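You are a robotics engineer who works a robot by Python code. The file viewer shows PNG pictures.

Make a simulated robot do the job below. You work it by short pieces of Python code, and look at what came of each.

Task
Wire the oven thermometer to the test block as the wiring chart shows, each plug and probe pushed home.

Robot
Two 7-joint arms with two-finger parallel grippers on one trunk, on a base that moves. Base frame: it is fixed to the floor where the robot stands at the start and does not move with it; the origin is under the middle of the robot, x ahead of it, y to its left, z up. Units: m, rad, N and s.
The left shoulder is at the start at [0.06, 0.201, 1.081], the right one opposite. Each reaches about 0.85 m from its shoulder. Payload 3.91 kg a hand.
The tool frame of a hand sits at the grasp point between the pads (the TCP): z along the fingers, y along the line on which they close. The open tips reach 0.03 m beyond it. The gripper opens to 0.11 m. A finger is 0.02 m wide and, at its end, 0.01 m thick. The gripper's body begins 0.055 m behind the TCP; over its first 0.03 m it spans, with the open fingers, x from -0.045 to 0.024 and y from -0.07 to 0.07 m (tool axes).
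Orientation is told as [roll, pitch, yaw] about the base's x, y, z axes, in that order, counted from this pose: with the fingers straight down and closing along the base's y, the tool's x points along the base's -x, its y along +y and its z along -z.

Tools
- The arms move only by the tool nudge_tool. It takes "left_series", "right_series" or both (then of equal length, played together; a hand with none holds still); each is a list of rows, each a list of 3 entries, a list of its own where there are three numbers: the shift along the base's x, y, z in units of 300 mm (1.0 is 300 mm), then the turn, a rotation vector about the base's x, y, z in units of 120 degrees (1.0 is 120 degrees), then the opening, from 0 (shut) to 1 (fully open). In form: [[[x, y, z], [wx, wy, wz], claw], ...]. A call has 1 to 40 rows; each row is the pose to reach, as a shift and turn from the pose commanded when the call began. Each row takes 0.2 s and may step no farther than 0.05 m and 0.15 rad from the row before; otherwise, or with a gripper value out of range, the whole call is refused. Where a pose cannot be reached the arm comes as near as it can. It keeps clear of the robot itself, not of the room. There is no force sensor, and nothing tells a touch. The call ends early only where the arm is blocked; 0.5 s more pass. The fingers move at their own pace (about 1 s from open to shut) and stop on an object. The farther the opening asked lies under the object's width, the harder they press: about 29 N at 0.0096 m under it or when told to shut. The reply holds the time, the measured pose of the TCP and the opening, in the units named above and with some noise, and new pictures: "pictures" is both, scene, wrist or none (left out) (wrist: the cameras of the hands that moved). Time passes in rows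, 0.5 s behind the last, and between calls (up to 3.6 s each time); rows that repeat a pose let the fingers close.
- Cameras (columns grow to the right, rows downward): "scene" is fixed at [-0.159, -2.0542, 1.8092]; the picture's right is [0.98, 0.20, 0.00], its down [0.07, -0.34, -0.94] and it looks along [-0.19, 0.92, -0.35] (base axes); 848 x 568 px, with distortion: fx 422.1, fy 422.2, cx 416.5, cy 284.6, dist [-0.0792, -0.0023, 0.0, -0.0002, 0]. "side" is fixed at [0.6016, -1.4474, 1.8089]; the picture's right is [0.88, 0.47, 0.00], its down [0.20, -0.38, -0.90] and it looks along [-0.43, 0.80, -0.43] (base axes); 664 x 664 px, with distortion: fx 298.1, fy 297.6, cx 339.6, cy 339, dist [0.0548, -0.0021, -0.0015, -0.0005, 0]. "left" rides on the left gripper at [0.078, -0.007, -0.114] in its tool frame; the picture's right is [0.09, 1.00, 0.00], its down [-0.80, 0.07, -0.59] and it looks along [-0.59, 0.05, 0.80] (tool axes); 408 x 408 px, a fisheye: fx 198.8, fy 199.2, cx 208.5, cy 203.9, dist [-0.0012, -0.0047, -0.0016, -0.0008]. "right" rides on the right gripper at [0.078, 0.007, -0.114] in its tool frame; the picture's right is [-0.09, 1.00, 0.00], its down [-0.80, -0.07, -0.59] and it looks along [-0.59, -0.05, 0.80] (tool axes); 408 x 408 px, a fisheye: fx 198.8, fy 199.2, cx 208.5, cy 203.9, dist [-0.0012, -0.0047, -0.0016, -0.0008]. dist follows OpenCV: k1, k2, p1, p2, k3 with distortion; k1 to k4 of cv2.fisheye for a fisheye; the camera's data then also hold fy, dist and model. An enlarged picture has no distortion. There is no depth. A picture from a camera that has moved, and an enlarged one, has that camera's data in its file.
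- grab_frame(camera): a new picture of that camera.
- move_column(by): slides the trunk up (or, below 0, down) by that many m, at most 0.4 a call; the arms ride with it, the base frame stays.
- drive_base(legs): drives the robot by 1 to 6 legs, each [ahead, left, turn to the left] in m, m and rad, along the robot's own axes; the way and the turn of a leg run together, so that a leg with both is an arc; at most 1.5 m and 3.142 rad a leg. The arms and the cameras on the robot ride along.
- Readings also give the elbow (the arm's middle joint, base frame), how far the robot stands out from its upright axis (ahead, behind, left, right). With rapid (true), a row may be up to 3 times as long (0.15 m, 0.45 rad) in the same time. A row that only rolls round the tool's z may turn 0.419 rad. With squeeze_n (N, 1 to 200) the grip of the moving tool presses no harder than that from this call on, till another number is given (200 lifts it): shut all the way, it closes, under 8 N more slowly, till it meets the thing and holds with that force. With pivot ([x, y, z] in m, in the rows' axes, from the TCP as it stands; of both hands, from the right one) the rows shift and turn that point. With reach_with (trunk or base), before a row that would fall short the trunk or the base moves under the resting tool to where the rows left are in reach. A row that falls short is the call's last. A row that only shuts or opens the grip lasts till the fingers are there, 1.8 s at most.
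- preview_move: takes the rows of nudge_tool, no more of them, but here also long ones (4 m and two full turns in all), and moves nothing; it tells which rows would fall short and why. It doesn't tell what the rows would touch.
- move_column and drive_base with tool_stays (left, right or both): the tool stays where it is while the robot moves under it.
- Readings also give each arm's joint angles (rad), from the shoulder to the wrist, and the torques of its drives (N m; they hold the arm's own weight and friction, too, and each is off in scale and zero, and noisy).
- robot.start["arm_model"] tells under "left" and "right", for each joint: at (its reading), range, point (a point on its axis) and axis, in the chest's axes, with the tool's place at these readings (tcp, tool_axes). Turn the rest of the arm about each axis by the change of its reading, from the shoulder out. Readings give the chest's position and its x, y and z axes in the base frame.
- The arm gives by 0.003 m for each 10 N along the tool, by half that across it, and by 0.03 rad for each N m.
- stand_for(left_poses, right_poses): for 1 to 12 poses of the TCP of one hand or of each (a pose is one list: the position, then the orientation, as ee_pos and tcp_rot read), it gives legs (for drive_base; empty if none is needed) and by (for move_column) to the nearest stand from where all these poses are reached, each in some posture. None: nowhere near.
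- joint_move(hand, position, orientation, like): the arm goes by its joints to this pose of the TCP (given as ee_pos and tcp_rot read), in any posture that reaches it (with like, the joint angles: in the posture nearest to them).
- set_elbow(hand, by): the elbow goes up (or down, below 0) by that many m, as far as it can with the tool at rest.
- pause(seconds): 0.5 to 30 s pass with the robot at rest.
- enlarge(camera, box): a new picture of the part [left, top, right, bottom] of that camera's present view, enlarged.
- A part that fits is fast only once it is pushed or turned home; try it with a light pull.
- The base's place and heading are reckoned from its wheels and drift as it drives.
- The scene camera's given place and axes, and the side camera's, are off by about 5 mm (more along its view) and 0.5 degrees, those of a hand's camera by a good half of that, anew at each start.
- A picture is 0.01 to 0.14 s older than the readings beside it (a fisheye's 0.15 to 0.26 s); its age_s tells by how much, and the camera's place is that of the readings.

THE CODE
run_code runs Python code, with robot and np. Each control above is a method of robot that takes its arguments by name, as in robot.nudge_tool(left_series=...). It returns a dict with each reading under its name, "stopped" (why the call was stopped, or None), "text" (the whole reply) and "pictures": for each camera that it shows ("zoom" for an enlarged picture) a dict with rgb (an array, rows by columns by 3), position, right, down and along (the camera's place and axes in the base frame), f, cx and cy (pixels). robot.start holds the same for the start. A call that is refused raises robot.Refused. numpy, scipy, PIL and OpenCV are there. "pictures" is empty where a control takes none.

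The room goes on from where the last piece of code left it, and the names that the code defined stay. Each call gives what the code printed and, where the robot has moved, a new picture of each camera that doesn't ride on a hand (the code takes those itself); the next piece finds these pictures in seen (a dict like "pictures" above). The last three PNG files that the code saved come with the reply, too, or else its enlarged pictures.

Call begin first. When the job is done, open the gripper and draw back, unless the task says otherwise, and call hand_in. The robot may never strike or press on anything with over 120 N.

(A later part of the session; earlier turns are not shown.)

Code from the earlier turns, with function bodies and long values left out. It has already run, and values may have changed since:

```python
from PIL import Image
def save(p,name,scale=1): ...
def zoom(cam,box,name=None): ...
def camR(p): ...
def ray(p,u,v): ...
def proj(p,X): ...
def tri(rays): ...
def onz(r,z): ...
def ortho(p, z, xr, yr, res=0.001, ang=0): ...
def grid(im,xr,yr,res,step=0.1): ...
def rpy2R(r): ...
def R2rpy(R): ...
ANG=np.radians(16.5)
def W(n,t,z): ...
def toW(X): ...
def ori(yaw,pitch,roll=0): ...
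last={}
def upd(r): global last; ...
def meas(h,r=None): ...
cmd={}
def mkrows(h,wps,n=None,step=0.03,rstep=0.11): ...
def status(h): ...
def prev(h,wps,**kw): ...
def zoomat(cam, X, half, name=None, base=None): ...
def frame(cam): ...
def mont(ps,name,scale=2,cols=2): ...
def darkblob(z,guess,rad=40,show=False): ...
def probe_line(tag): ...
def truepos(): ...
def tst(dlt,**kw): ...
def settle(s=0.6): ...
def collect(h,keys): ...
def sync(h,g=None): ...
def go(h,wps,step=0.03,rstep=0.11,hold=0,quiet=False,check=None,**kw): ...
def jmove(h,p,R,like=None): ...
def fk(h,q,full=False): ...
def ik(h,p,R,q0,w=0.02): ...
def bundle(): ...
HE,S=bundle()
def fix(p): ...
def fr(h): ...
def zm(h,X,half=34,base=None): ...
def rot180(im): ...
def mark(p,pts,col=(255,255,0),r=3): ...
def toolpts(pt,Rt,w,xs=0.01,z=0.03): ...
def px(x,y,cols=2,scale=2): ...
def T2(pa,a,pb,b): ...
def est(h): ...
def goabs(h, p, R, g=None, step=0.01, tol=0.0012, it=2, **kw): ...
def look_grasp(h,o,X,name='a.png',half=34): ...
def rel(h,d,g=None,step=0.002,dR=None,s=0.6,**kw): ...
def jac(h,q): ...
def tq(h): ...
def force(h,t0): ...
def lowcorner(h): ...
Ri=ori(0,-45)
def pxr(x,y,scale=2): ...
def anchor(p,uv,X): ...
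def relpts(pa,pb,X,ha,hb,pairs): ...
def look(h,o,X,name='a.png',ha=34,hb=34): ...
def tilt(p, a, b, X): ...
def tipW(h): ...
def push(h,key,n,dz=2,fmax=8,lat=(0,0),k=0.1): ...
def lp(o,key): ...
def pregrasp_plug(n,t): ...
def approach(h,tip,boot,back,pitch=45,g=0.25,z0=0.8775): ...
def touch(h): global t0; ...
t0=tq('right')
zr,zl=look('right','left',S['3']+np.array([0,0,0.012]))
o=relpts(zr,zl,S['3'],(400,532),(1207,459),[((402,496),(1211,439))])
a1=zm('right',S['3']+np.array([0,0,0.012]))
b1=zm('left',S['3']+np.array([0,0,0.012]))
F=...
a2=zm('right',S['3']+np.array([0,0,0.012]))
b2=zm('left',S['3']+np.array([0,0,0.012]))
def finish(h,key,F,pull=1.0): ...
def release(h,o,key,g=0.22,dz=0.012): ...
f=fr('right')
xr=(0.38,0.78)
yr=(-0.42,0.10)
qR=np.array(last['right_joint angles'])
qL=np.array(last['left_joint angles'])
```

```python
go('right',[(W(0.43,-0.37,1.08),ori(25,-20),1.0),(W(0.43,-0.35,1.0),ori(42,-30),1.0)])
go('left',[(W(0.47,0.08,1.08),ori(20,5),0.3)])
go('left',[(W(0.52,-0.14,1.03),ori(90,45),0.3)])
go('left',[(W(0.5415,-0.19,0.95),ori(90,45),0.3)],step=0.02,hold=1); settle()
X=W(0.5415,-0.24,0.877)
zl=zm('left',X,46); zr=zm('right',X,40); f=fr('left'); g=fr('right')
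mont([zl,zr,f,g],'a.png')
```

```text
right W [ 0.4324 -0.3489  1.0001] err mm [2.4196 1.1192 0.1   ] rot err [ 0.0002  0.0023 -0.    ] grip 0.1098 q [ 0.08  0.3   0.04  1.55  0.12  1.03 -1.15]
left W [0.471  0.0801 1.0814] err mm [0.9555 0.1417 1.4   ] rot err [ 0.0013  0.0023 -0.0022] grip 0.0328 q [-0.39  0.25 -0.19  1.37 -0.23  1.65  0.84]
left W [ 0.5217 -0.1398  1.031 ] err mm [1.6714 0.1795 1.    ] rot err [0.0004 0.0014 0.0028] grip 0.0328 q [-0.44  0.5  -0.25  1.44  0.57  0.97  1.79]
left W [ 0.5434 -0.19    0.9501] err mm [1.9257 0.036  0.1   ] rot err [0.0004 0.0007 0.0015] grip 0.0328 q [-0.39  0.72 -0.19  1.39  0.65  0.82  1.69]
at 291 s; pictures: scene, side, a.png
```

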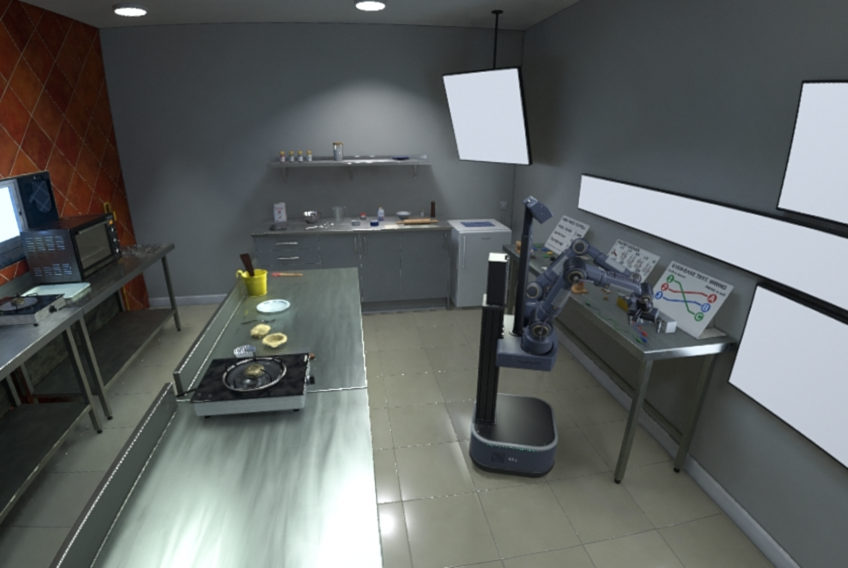

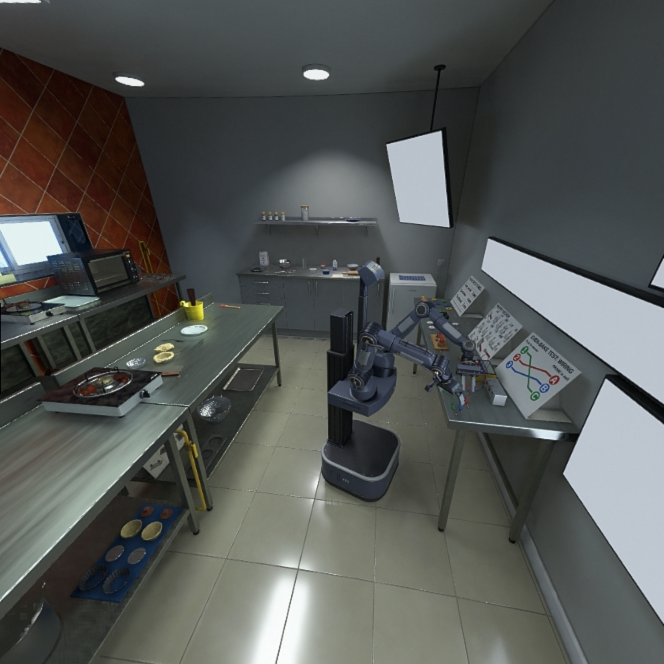

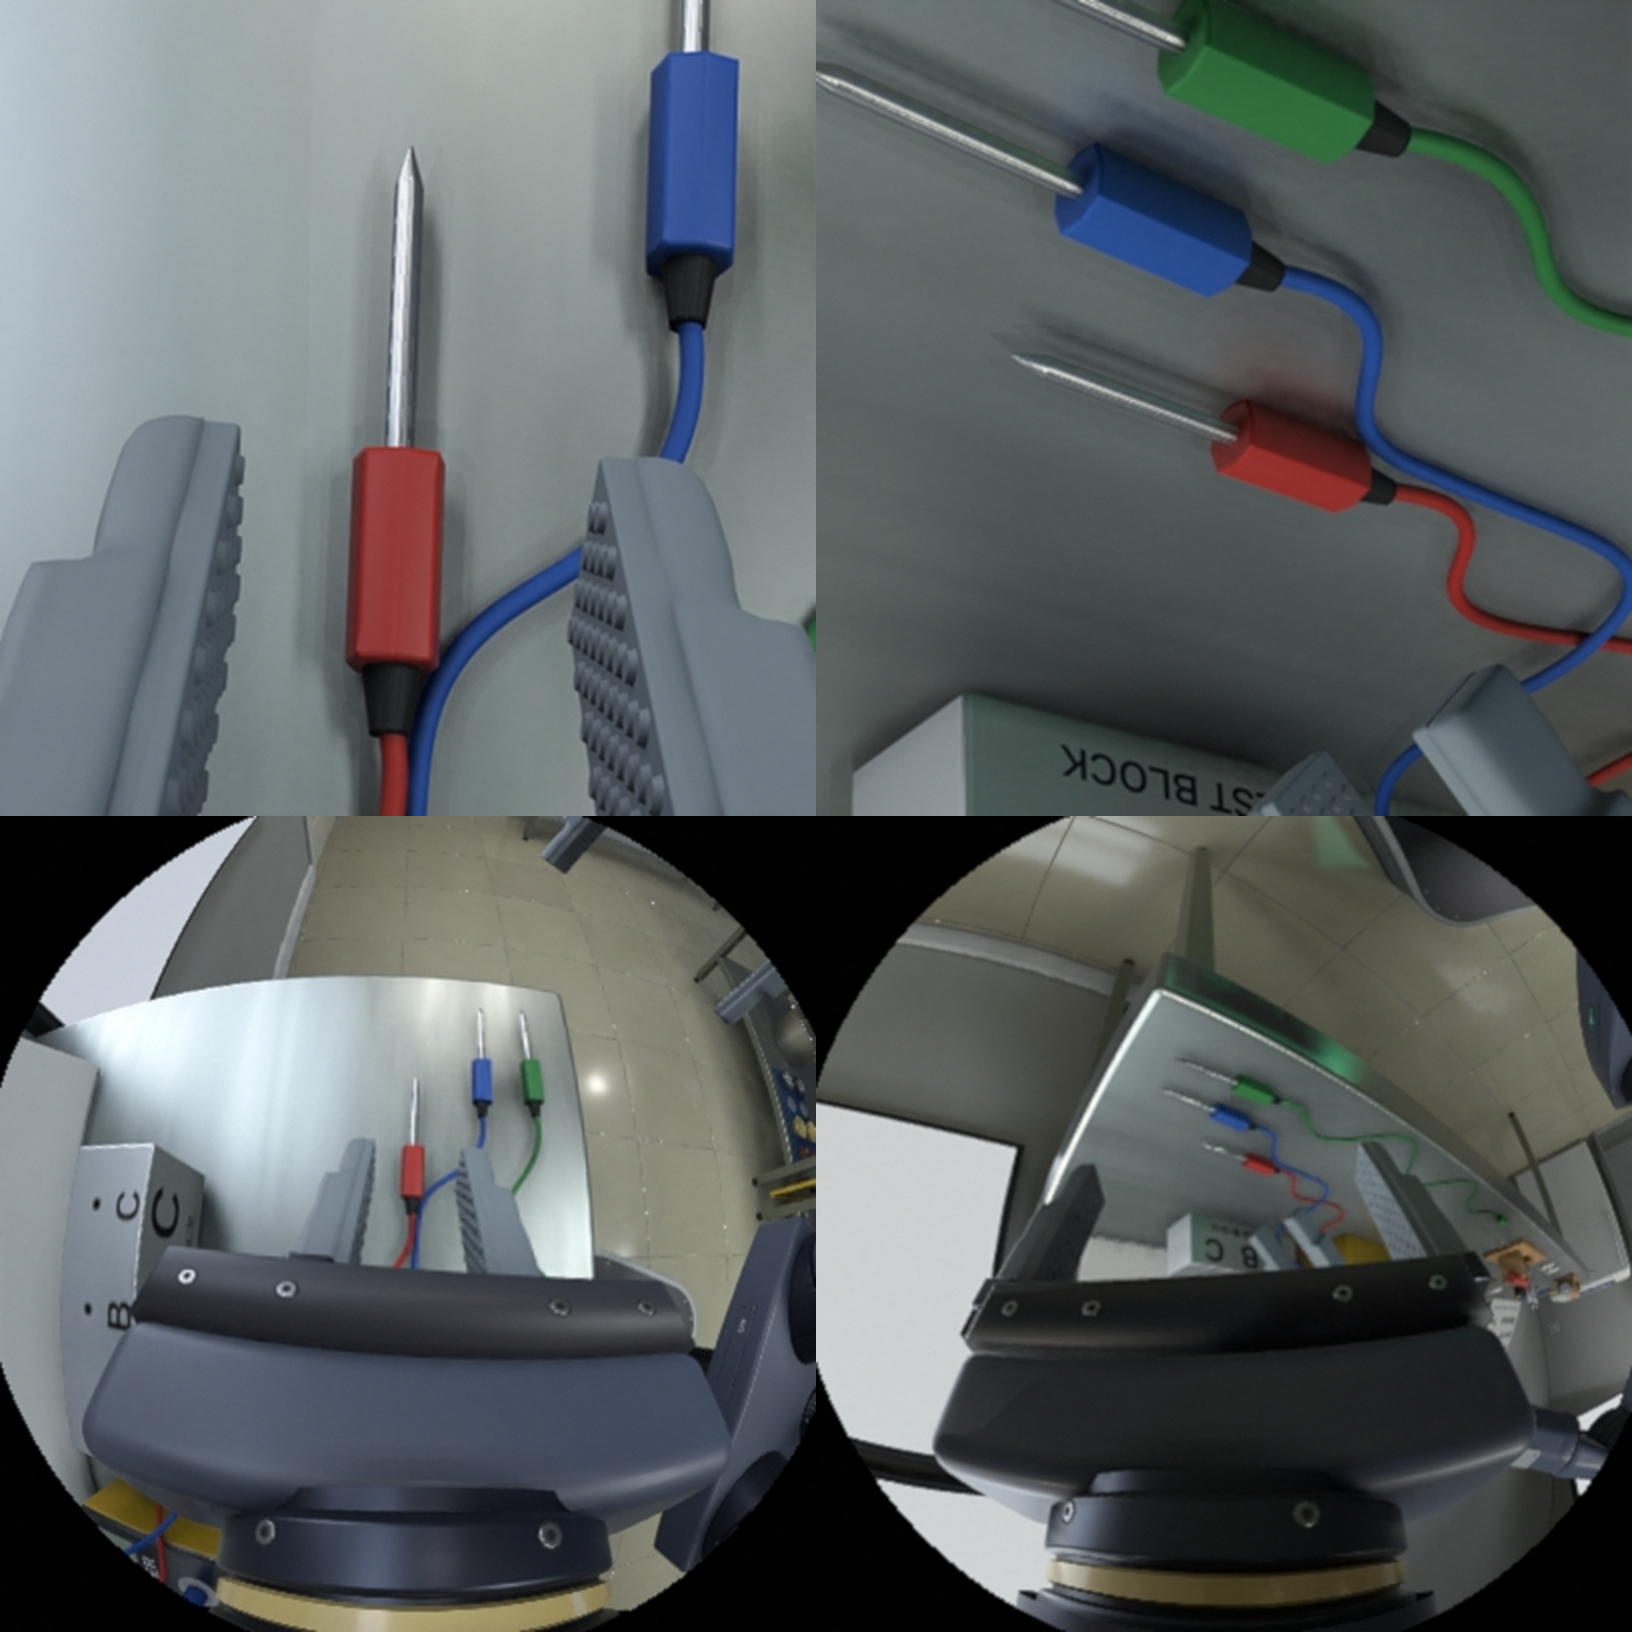

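```python
tip=T2(zl,(411,147),zr,(1013,355)); boot=T2(zl,(388,734),zr,(1394,493))
za_=(tip[2]+boot[2])/2
for nm,a in dict(tip=(411,147),boot=(388,734),frontL=(353,459),frontR=(445,460),backL=(347,660),backR=(438,663)).items(): print(nm,toW(onz(ray(zl,*px(*a)),za_)))
for a in [(580,560),(530,592),(490,620),(460,648),(437,690),(422,740)]: print('cable',toW(onz(ray(zl,*px(*a)),0.873)))
pt,Rt=zl['tcp']
c1=T2(zl,(601,459),zr,(1413,733)); print('corner in tool',Rt.T@(c1-pt))
```

```text
[ 0.5442 -0.2815  0.8763] [0.6008 0.6008]
[ 0.5411 -0.1991  0.8767] [0.0183 0.0183]
tip [ 0.5438 -0.2809  0.8765]
boot [ 0.5411 -0.1992  0.8765]
frontL [ 0.5484 -0.2358  0.8765]
frontR [ 0.5362 -0.2367  0.8765]
backL [ 0.5471 -0.2085  0.8765]
backR [ 0.5352 -0.2091  0.8765]
cable [ 0.5168 -0.2257  0.873 ]
cable [ 0.5233 -0.2206  0.873 ]
cable [ 0.5284 -0.2163  0.873 ]
cable [ 0.5322 -0.2122  0.873 ]
cable [ 0.5349 -0.2062  0.873 ]
cable [ 0.5364 -0.1993  0.873 ]
[ 0.5254 -0.2175  0.936 ] [0.7015 0.7015]
corner in tool [0.0094 0.0171 0.029 ]
at 291 s; pictures: none, as the robot has not moved
```

```python
tipr=onz(ray(zl,*px(411,147)),0.8765); bootr=onz(ray(zl,*px(388,734)),0.8765)
c,d=approach('left',tipr,bootr,0.053,g=0.18,z0=0.886)
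a0=zm('left',c+d*0.01-[0,0,0.008],40); b0=zm('right',c+d*0.01-[0,0,0.008])
mont([a0,b0],'a.png')
```

```text
yaw 91.91389130877917
left at [ 0.542  -0.2147  0.922 ] err mm [ 0.4  0.3 -1.1] rot [ 0.004 -0.003 -0.001] grip 0.0198
left at [ 0.5409 -0.2143  0.9123] err mm [-0.7  0.7 -0.7] rot [ 0.003 -0.003 -0.001] grip 0.0198
at 295 s; pictures: scene, side, a.png
```

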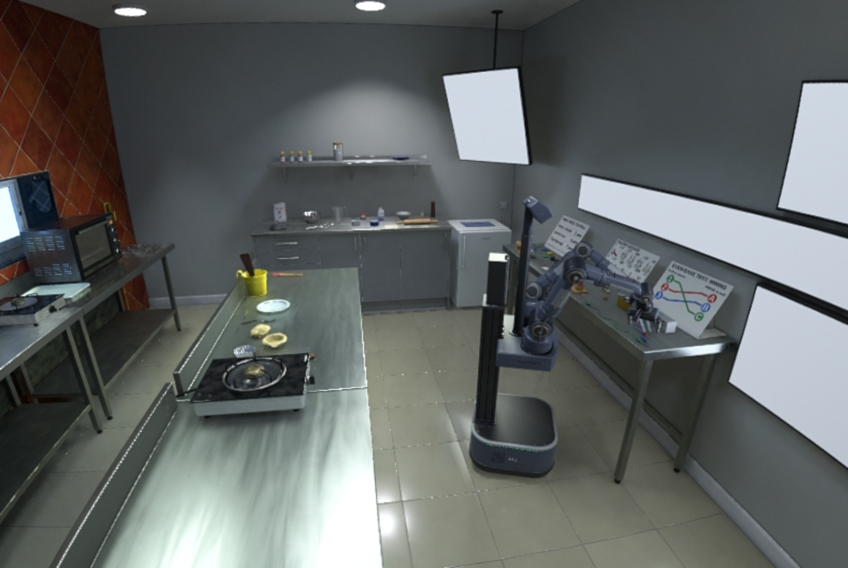

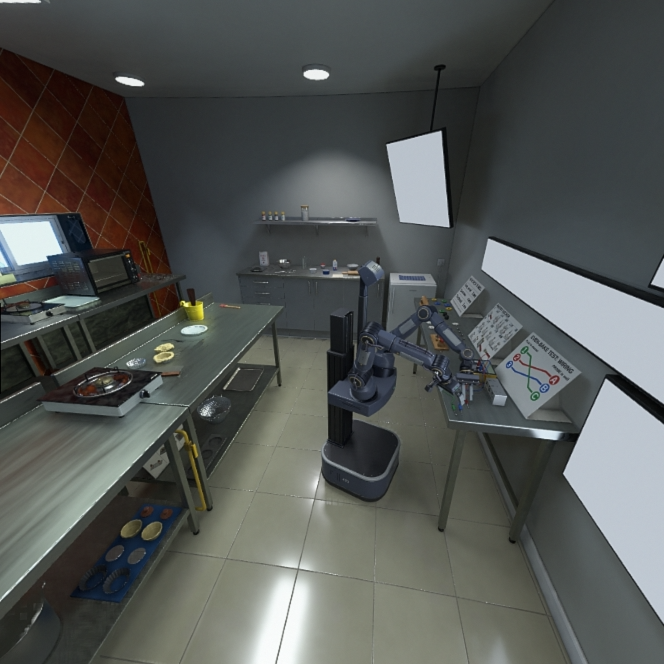

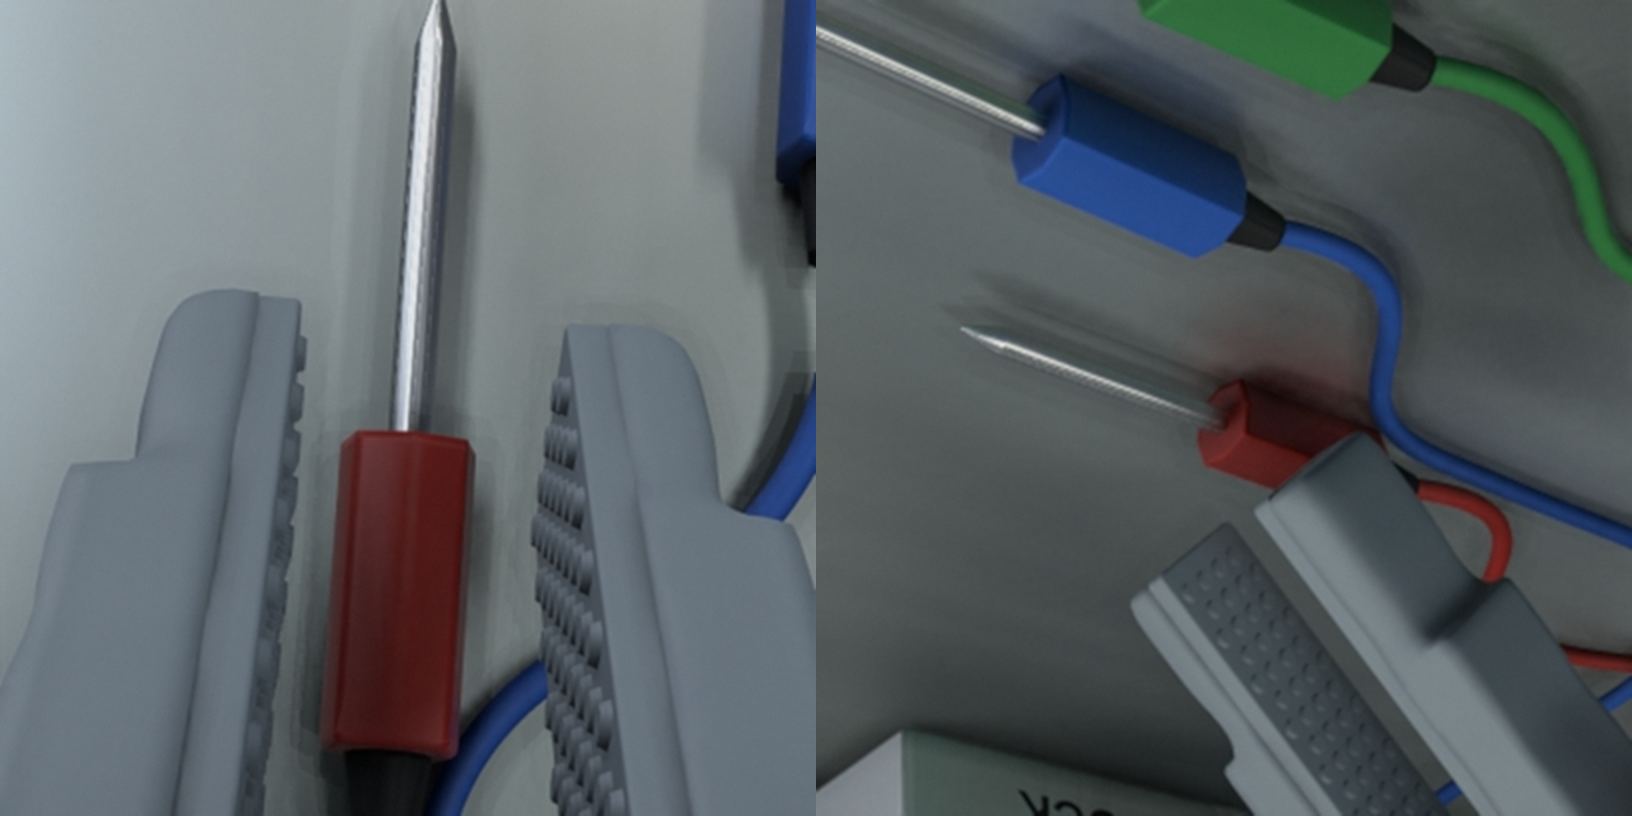

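```python
rel('left',(0.7,-0.5,-7.5),step=0.002)
touch('left')
X=c+d*0.018-[0,0,0.009]
a0=zm('left',X,44); b0=zm('right',X)
rel('left',(0,0,0),g=0.0,hold=3); print(last['left_grip_width'],force('left',t0))
rel('left',(0,0,15),step=0.004); print(last['left_grip_width'])
a2=zm('left',X+[0,0,0.015],44); b2=zm('right',X+[0,0,0.015])
mont([a0,b0,a2,b2],'a.png')
```

```text
[ 0.5428 -0.2279  0.8782] [-0.   0.4  0.1]
[ 0.5427 -0.2285  0.8745] [-0.2  0.2  0.1]
[ 0.5421 -0.2277  0.8732] [ 1.2 -0.6 -0.8]
[ 0.5431 -0.2283  0.8723] [-0.1 -0.2 -0.1]
[ 0.5431 -0.2287  0.8711] [-0.1  0.  -0.1]
[ 0.5433 -0.2275  0.8706] [ 1.9 -0.3 -1.9]
[ 0.5444 -0.227   0.8711] [-0.6  0.5  0.3]
0.0114 [-0.4  0.3  0.1]
0.0114
at 308 s; pictures: scene, side, a.png
```

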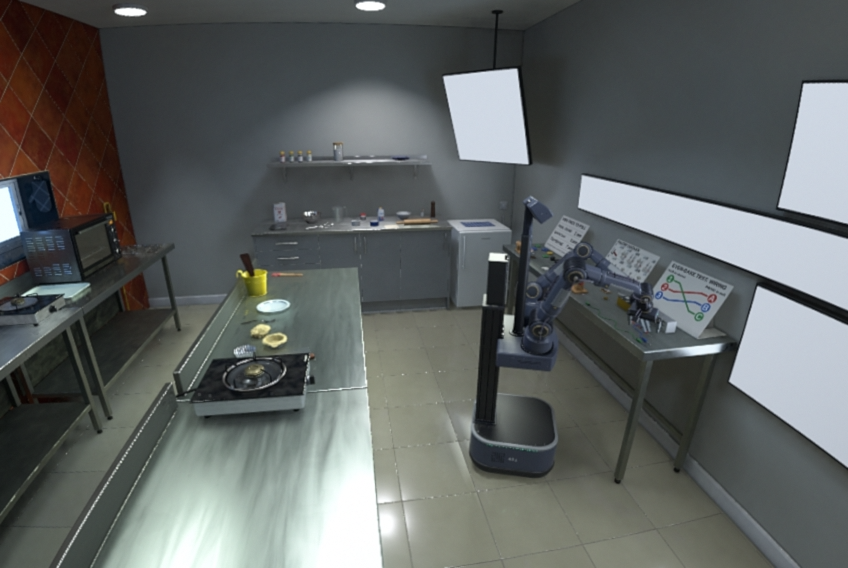

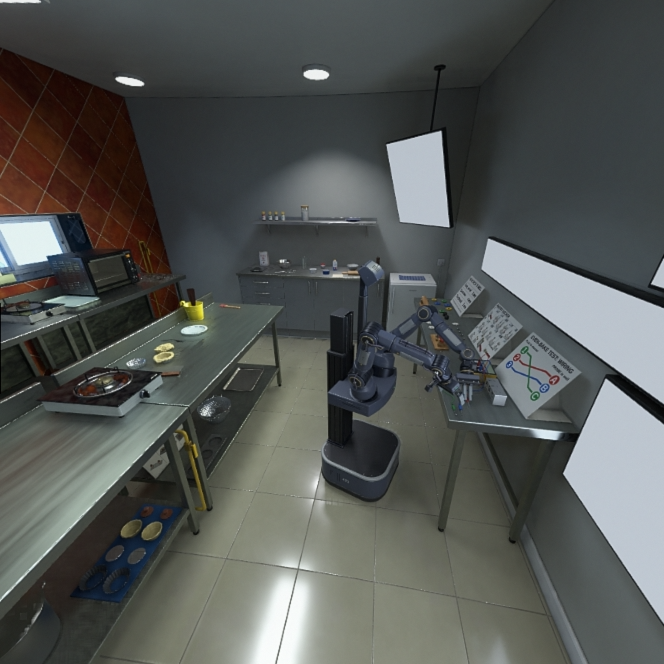

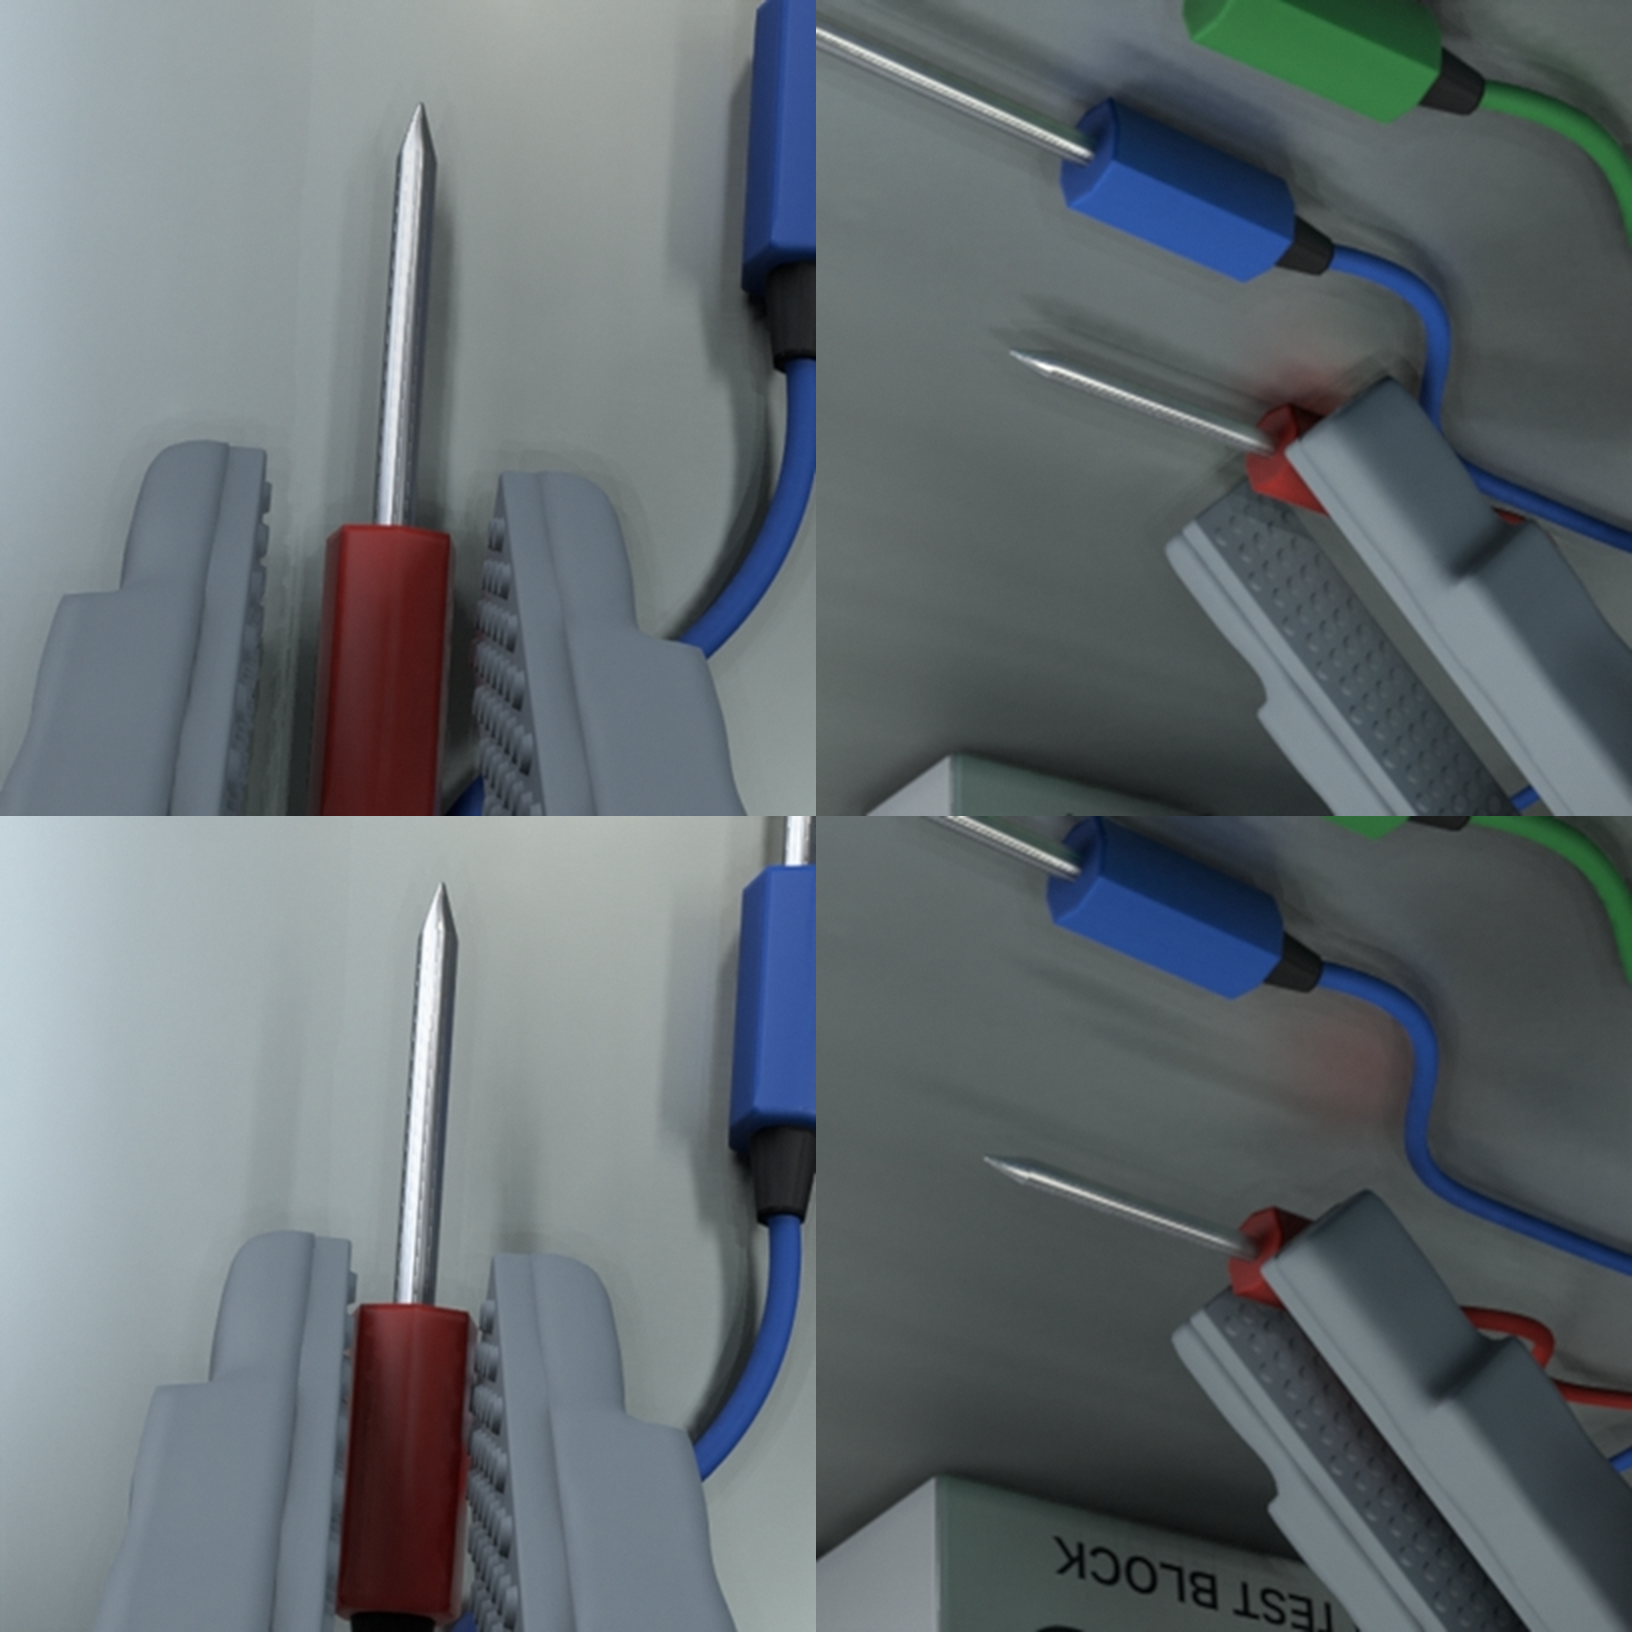

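```python
pt,Rt=a2['tcp']
tip=T2(a2,(443,882),b2,(984,1158)); TIP=Rt.T@(tip-pt); print('tip in tool',TIP)
go('right',[(W(0.45,-0.42,1.06),ori(45,-30),1.0)])
ppre=S['A']+np.array([0,0,0.018])-Ri@TIP; print(toW(ppre))
go('left',[(W(0.56,-0.19,0.96),None,None),(W(0.575,-0.17,1.0),None,None),(W(0.63,-0.14,1.045),Ri,None),(ppre+W(-0.004,-0.004,0.015),Ri,None)],step=0.02,rstep=0.09)
goabs('left',ppre,Ri)
go('right',[(W(0.615,-0.265,1.03),ori(62,-40),1.0)],hold=1); settle()
f=fr('left'); g=fr('right')
X=S['A']+np.array([0,0,0.035])
zl=zm('left',X,50,base=f); zr=zm('right',X,36,base=g)
mont([rot180(p['rgb']) for p in (f,g,zl,zr)],'a.png')
```

```text
[ 0.5435 -0.2843  0.8921] [0.6799 0.6799]
tip in tool [ 0.0329 -0.0002  0.0622]
right W [ 0.4516 -0.4203  1.0603] err mm [ 1.633  -0.2779  0.3   ] rot err [0.0041 0.0007 0.0016] grip 0.1098 q [ 0.15  0.4   0.04  1.15  0.13  1.36 -1.25]
[ 0.6711 -0.0844  1.0167]
left W [ 0.6682 -0.0882  1.0337] err mm [1.0415 0.1945 1.9834] rot err [0.0021 0.0024 0.0011] grip 0.0114 q [-0.73  0.74 -0.56  1.23 -0.56  0.74  0.87]
left at [ 0.6714 -0.0851  1.0162] err mm [ 0.3 -0.7 -0.5] rot [0.002 0.    0.002] grip 0.0114
right W [ 0.6184 -0.2658  1.032 ] err mm [ 3.3811 -0.7744  2.    ] rot err [ 0.0001  0.0026 -0.0002] grip 0.1098 q [-0.07  0.93  0.18  0.6   0.17  1.44 -1.24]
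at 322 s; pictures: scene, side, a.png
```

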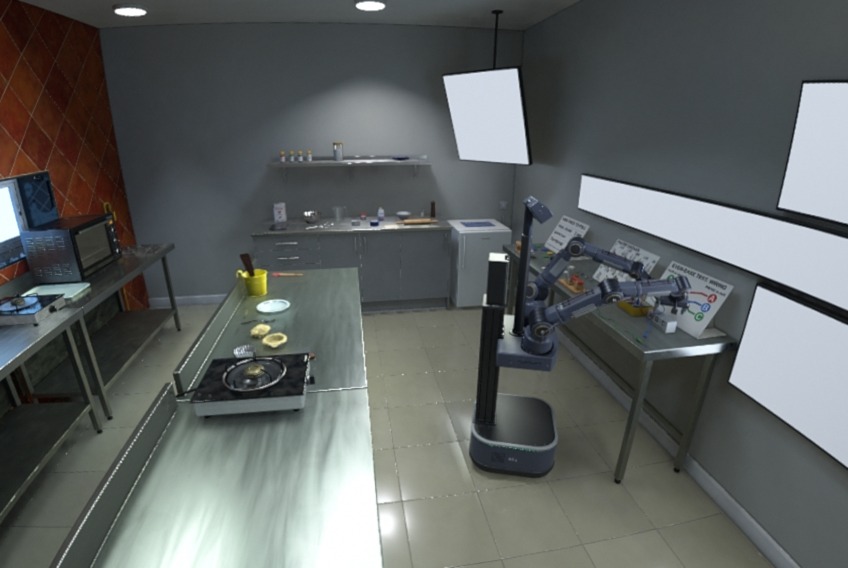

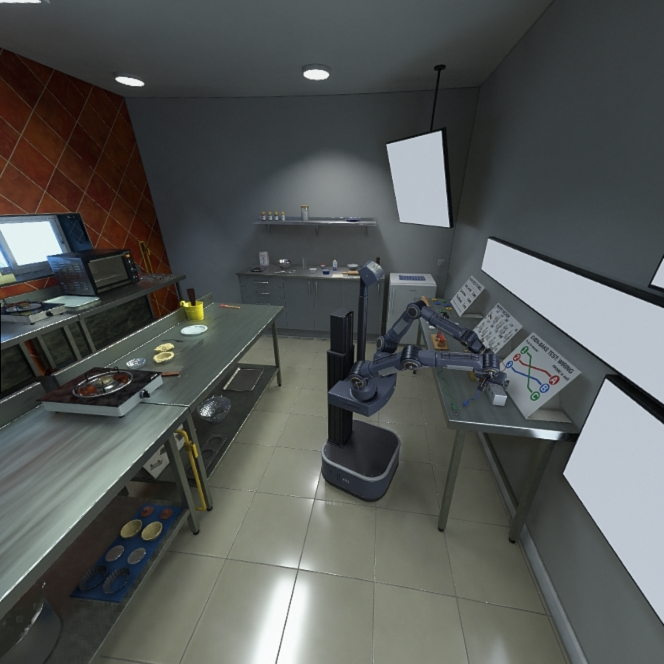

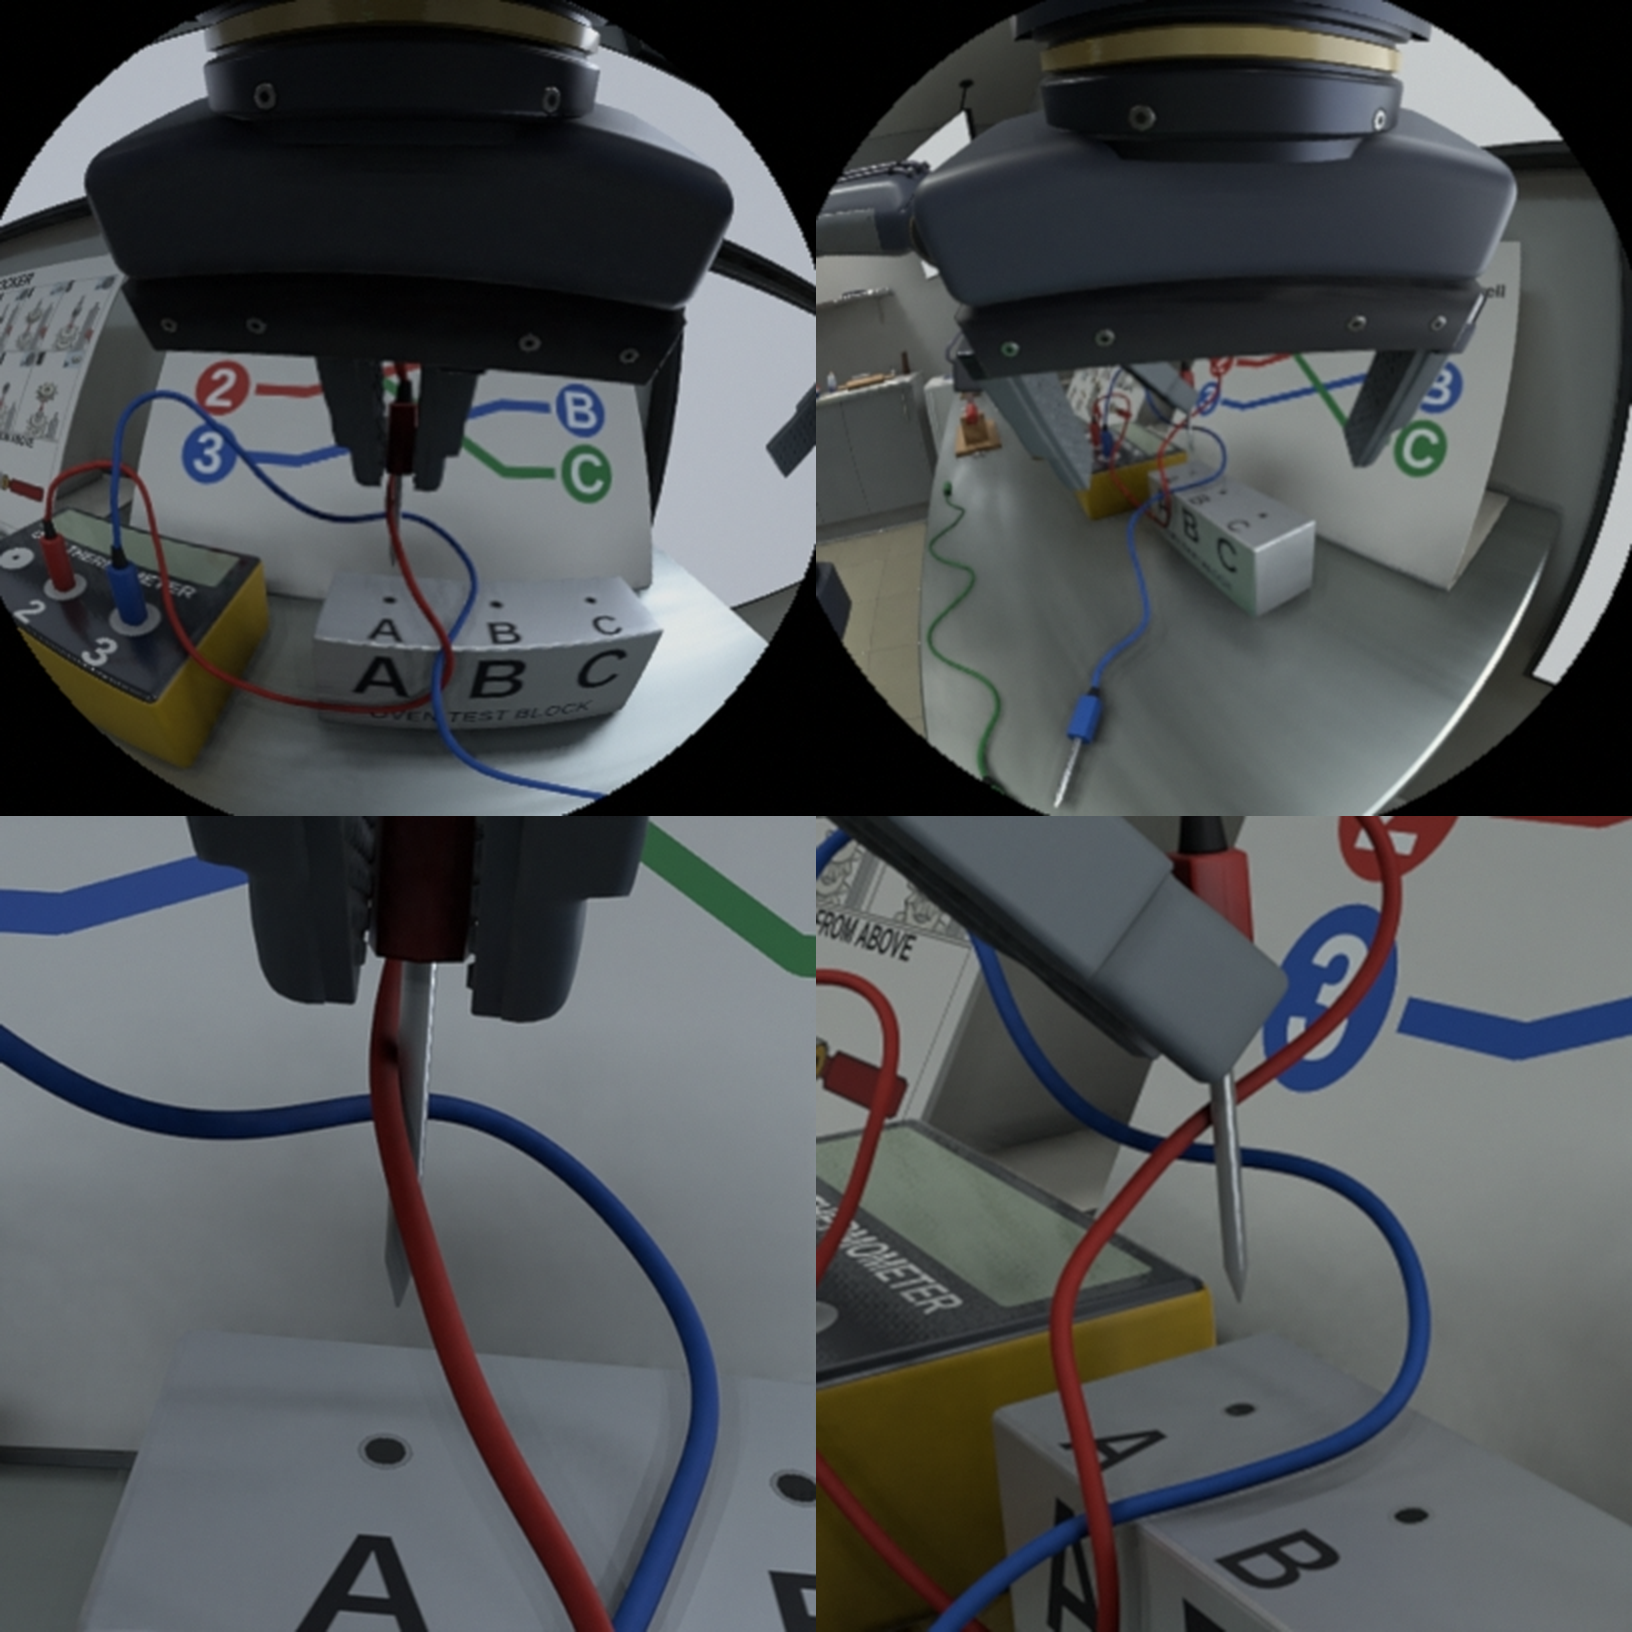

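```python
def settip(h,Xtip,R,step=0.01,rstep=0.06,**kw):
    pe,Re=est(h); cmd[h][0]=pe.copy()
    go(h,[(Xtip-R@TIP,R,None)],step=step,rstep=rstep,**kw); settle()
def four(h,o,X,ha=60,hb=45):
    f=fr(h); g=fr(o); a=zm(h,X,ha,base=f); b=zm(o,X,hb,base=g)
    mont([rot180(p['rgb']) for p in (f,g,a,b)],'a.png'); return a,b
go('right',[(W(0.605,-0.335,1.03),ori(62,-42),1.0)])
settip('left',W(0.625,-0.10,0.955),Ri)
f1=fr('left'); g1=fr('right')
settip('left',W(0.625,-0.10,0.995),ori(25,-45))
f2=fr('left'); g2=fr('right')
mont([rot180(p['rgb']) for p in (f1,g1,f2,g2)],'a.png')
zoom('side',[440,340,520,420],'b.png')
```

```text
right W [ 0.6063 -0.3367  1.03  ] err mm [ 1.3482 -1.6766  0.    ] rot err [-0.0016  0.0034  0.0009] grip 0.1098 q [ 0.04  0.98  0.2   0.44  0.19  1.57 -1.33]
left W [ 0.6049 -0.0991  1.0221] err mm [ 0.622   0.7189 -0.1568] rot err [0.0014 0.0004 0.0004] grip 0.0114 q [-0.92  0.67 -0.65  1.46 -0.64  0.7   1.05]
left W [ 0.6057 -0.1101  1.0622] err mm [-0.42   -1.4751 -0.0568] rot err [ 0.0047  0.0015 -0.0004] grip 0.0114 q [-0.96  0.87 -0.73  1.09 -0.53  1.16  1.28]
at 328 s; pictures: scene, side, a.png, b.png
```

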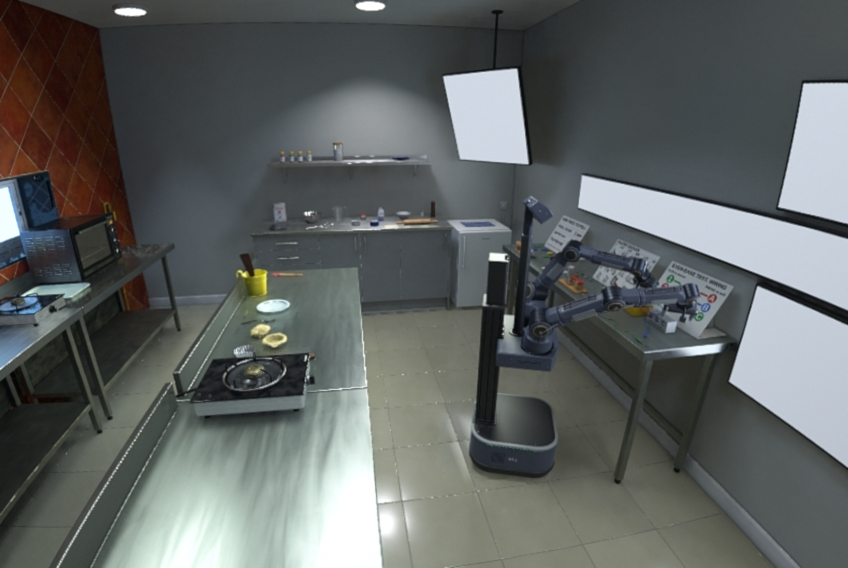

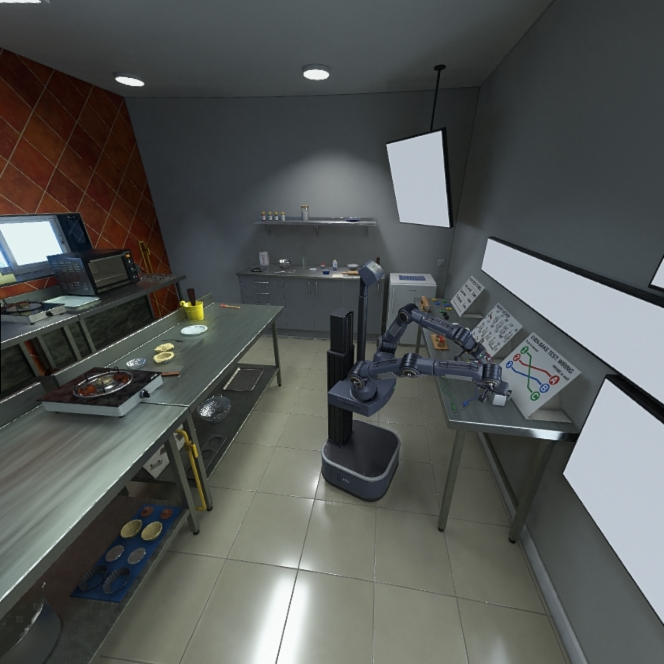

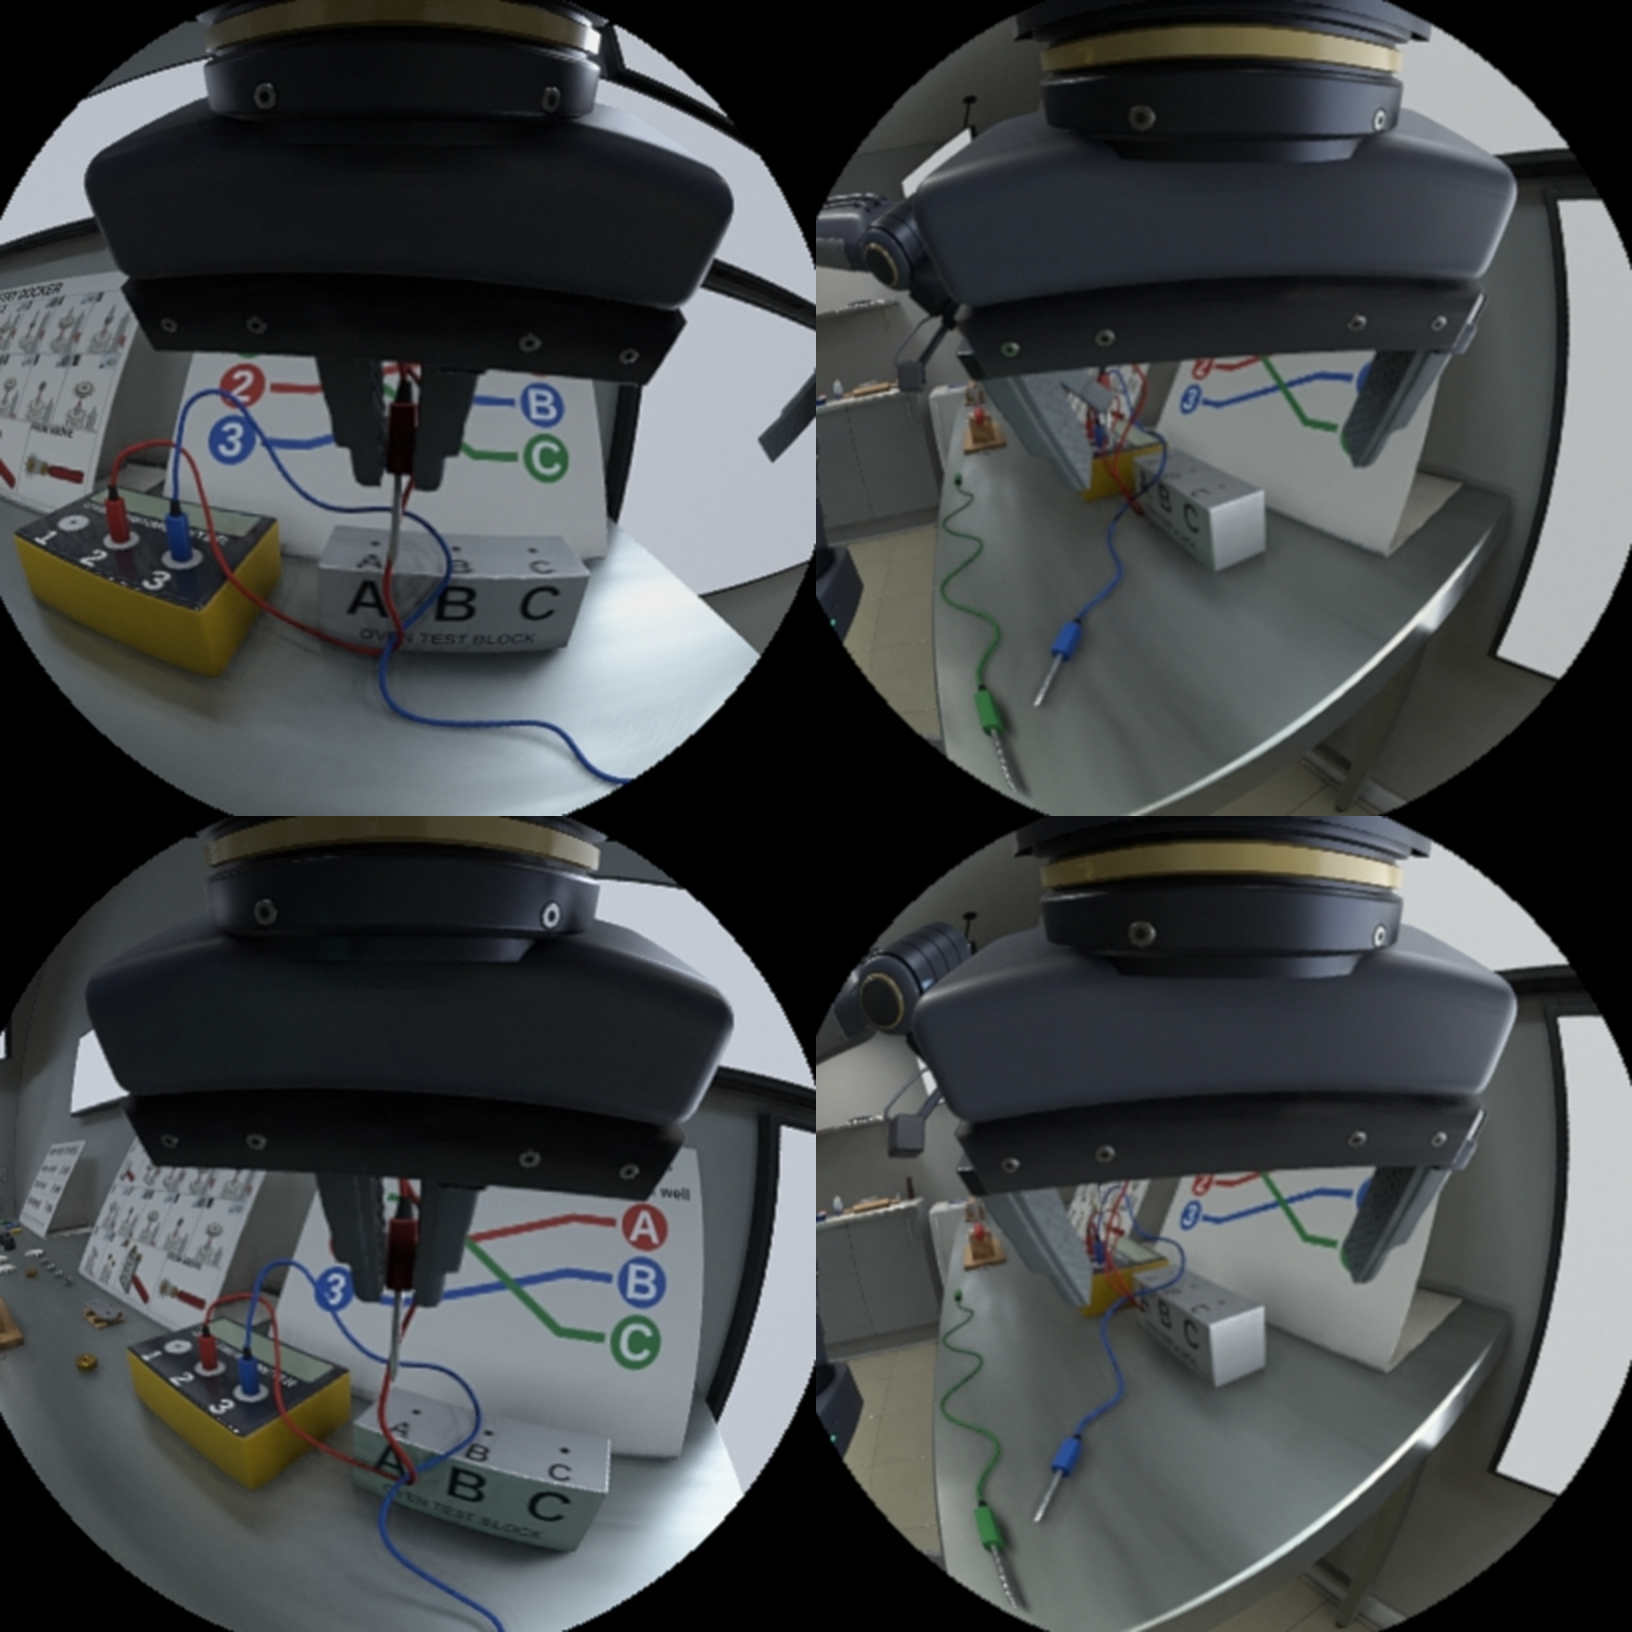

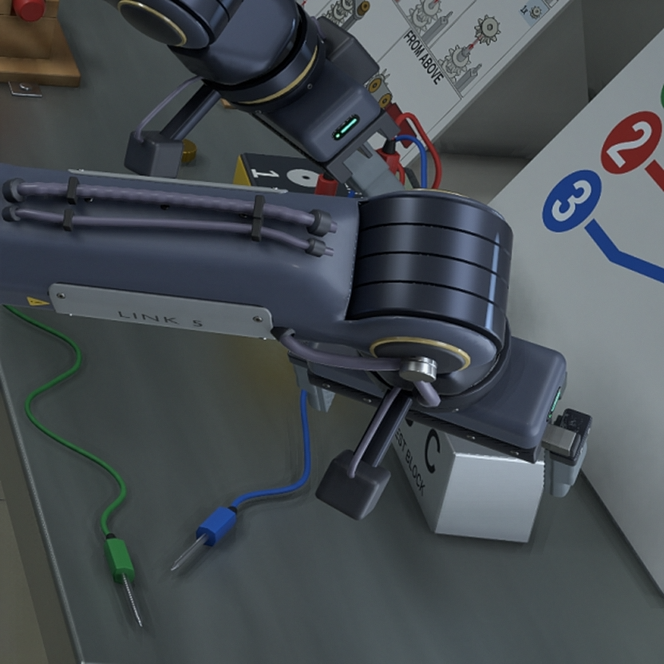

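```python
Ry=ori(35,-45)
settip('left',S['A']+W(0,0,0.062),Ry)
a1=zm('left',S['A']+[0,0,0.05],75); b1=zm('right',S['A']+[0,0,0.05],45)
settip('left',S['A']+W(0,0,0.02),Ry)
zl=zm('left',S['A']+[0,0,0.035],55); zr=zm('right',S['A']+[0,0,0.035],34)
mont([rot180(p['rgb']) for p in (a1,b1,zl,zr)],'a.png')
```

```text
left W [ 0.6749 -0.0975  1.061 ] err mm [ 0.1455 -1.1616  0.2834] rot err [0.0056 0.0019 0.0008] grip 0.0114 q [-0.72  1.07 -0.72  0.66 -0.46  1.37  1.24]
left W [ 0.6738 -0.0963  1.0188] err mm [-0.9696  0.0031  0.0834] rot err [ 0.0038  0.0019 -0.0006] grip 0.0114 q [-0.74  1.07 -0.73  0.8  -0.47  1.25  1.31]
at 332 s; pictures: scene, side, a.png
```

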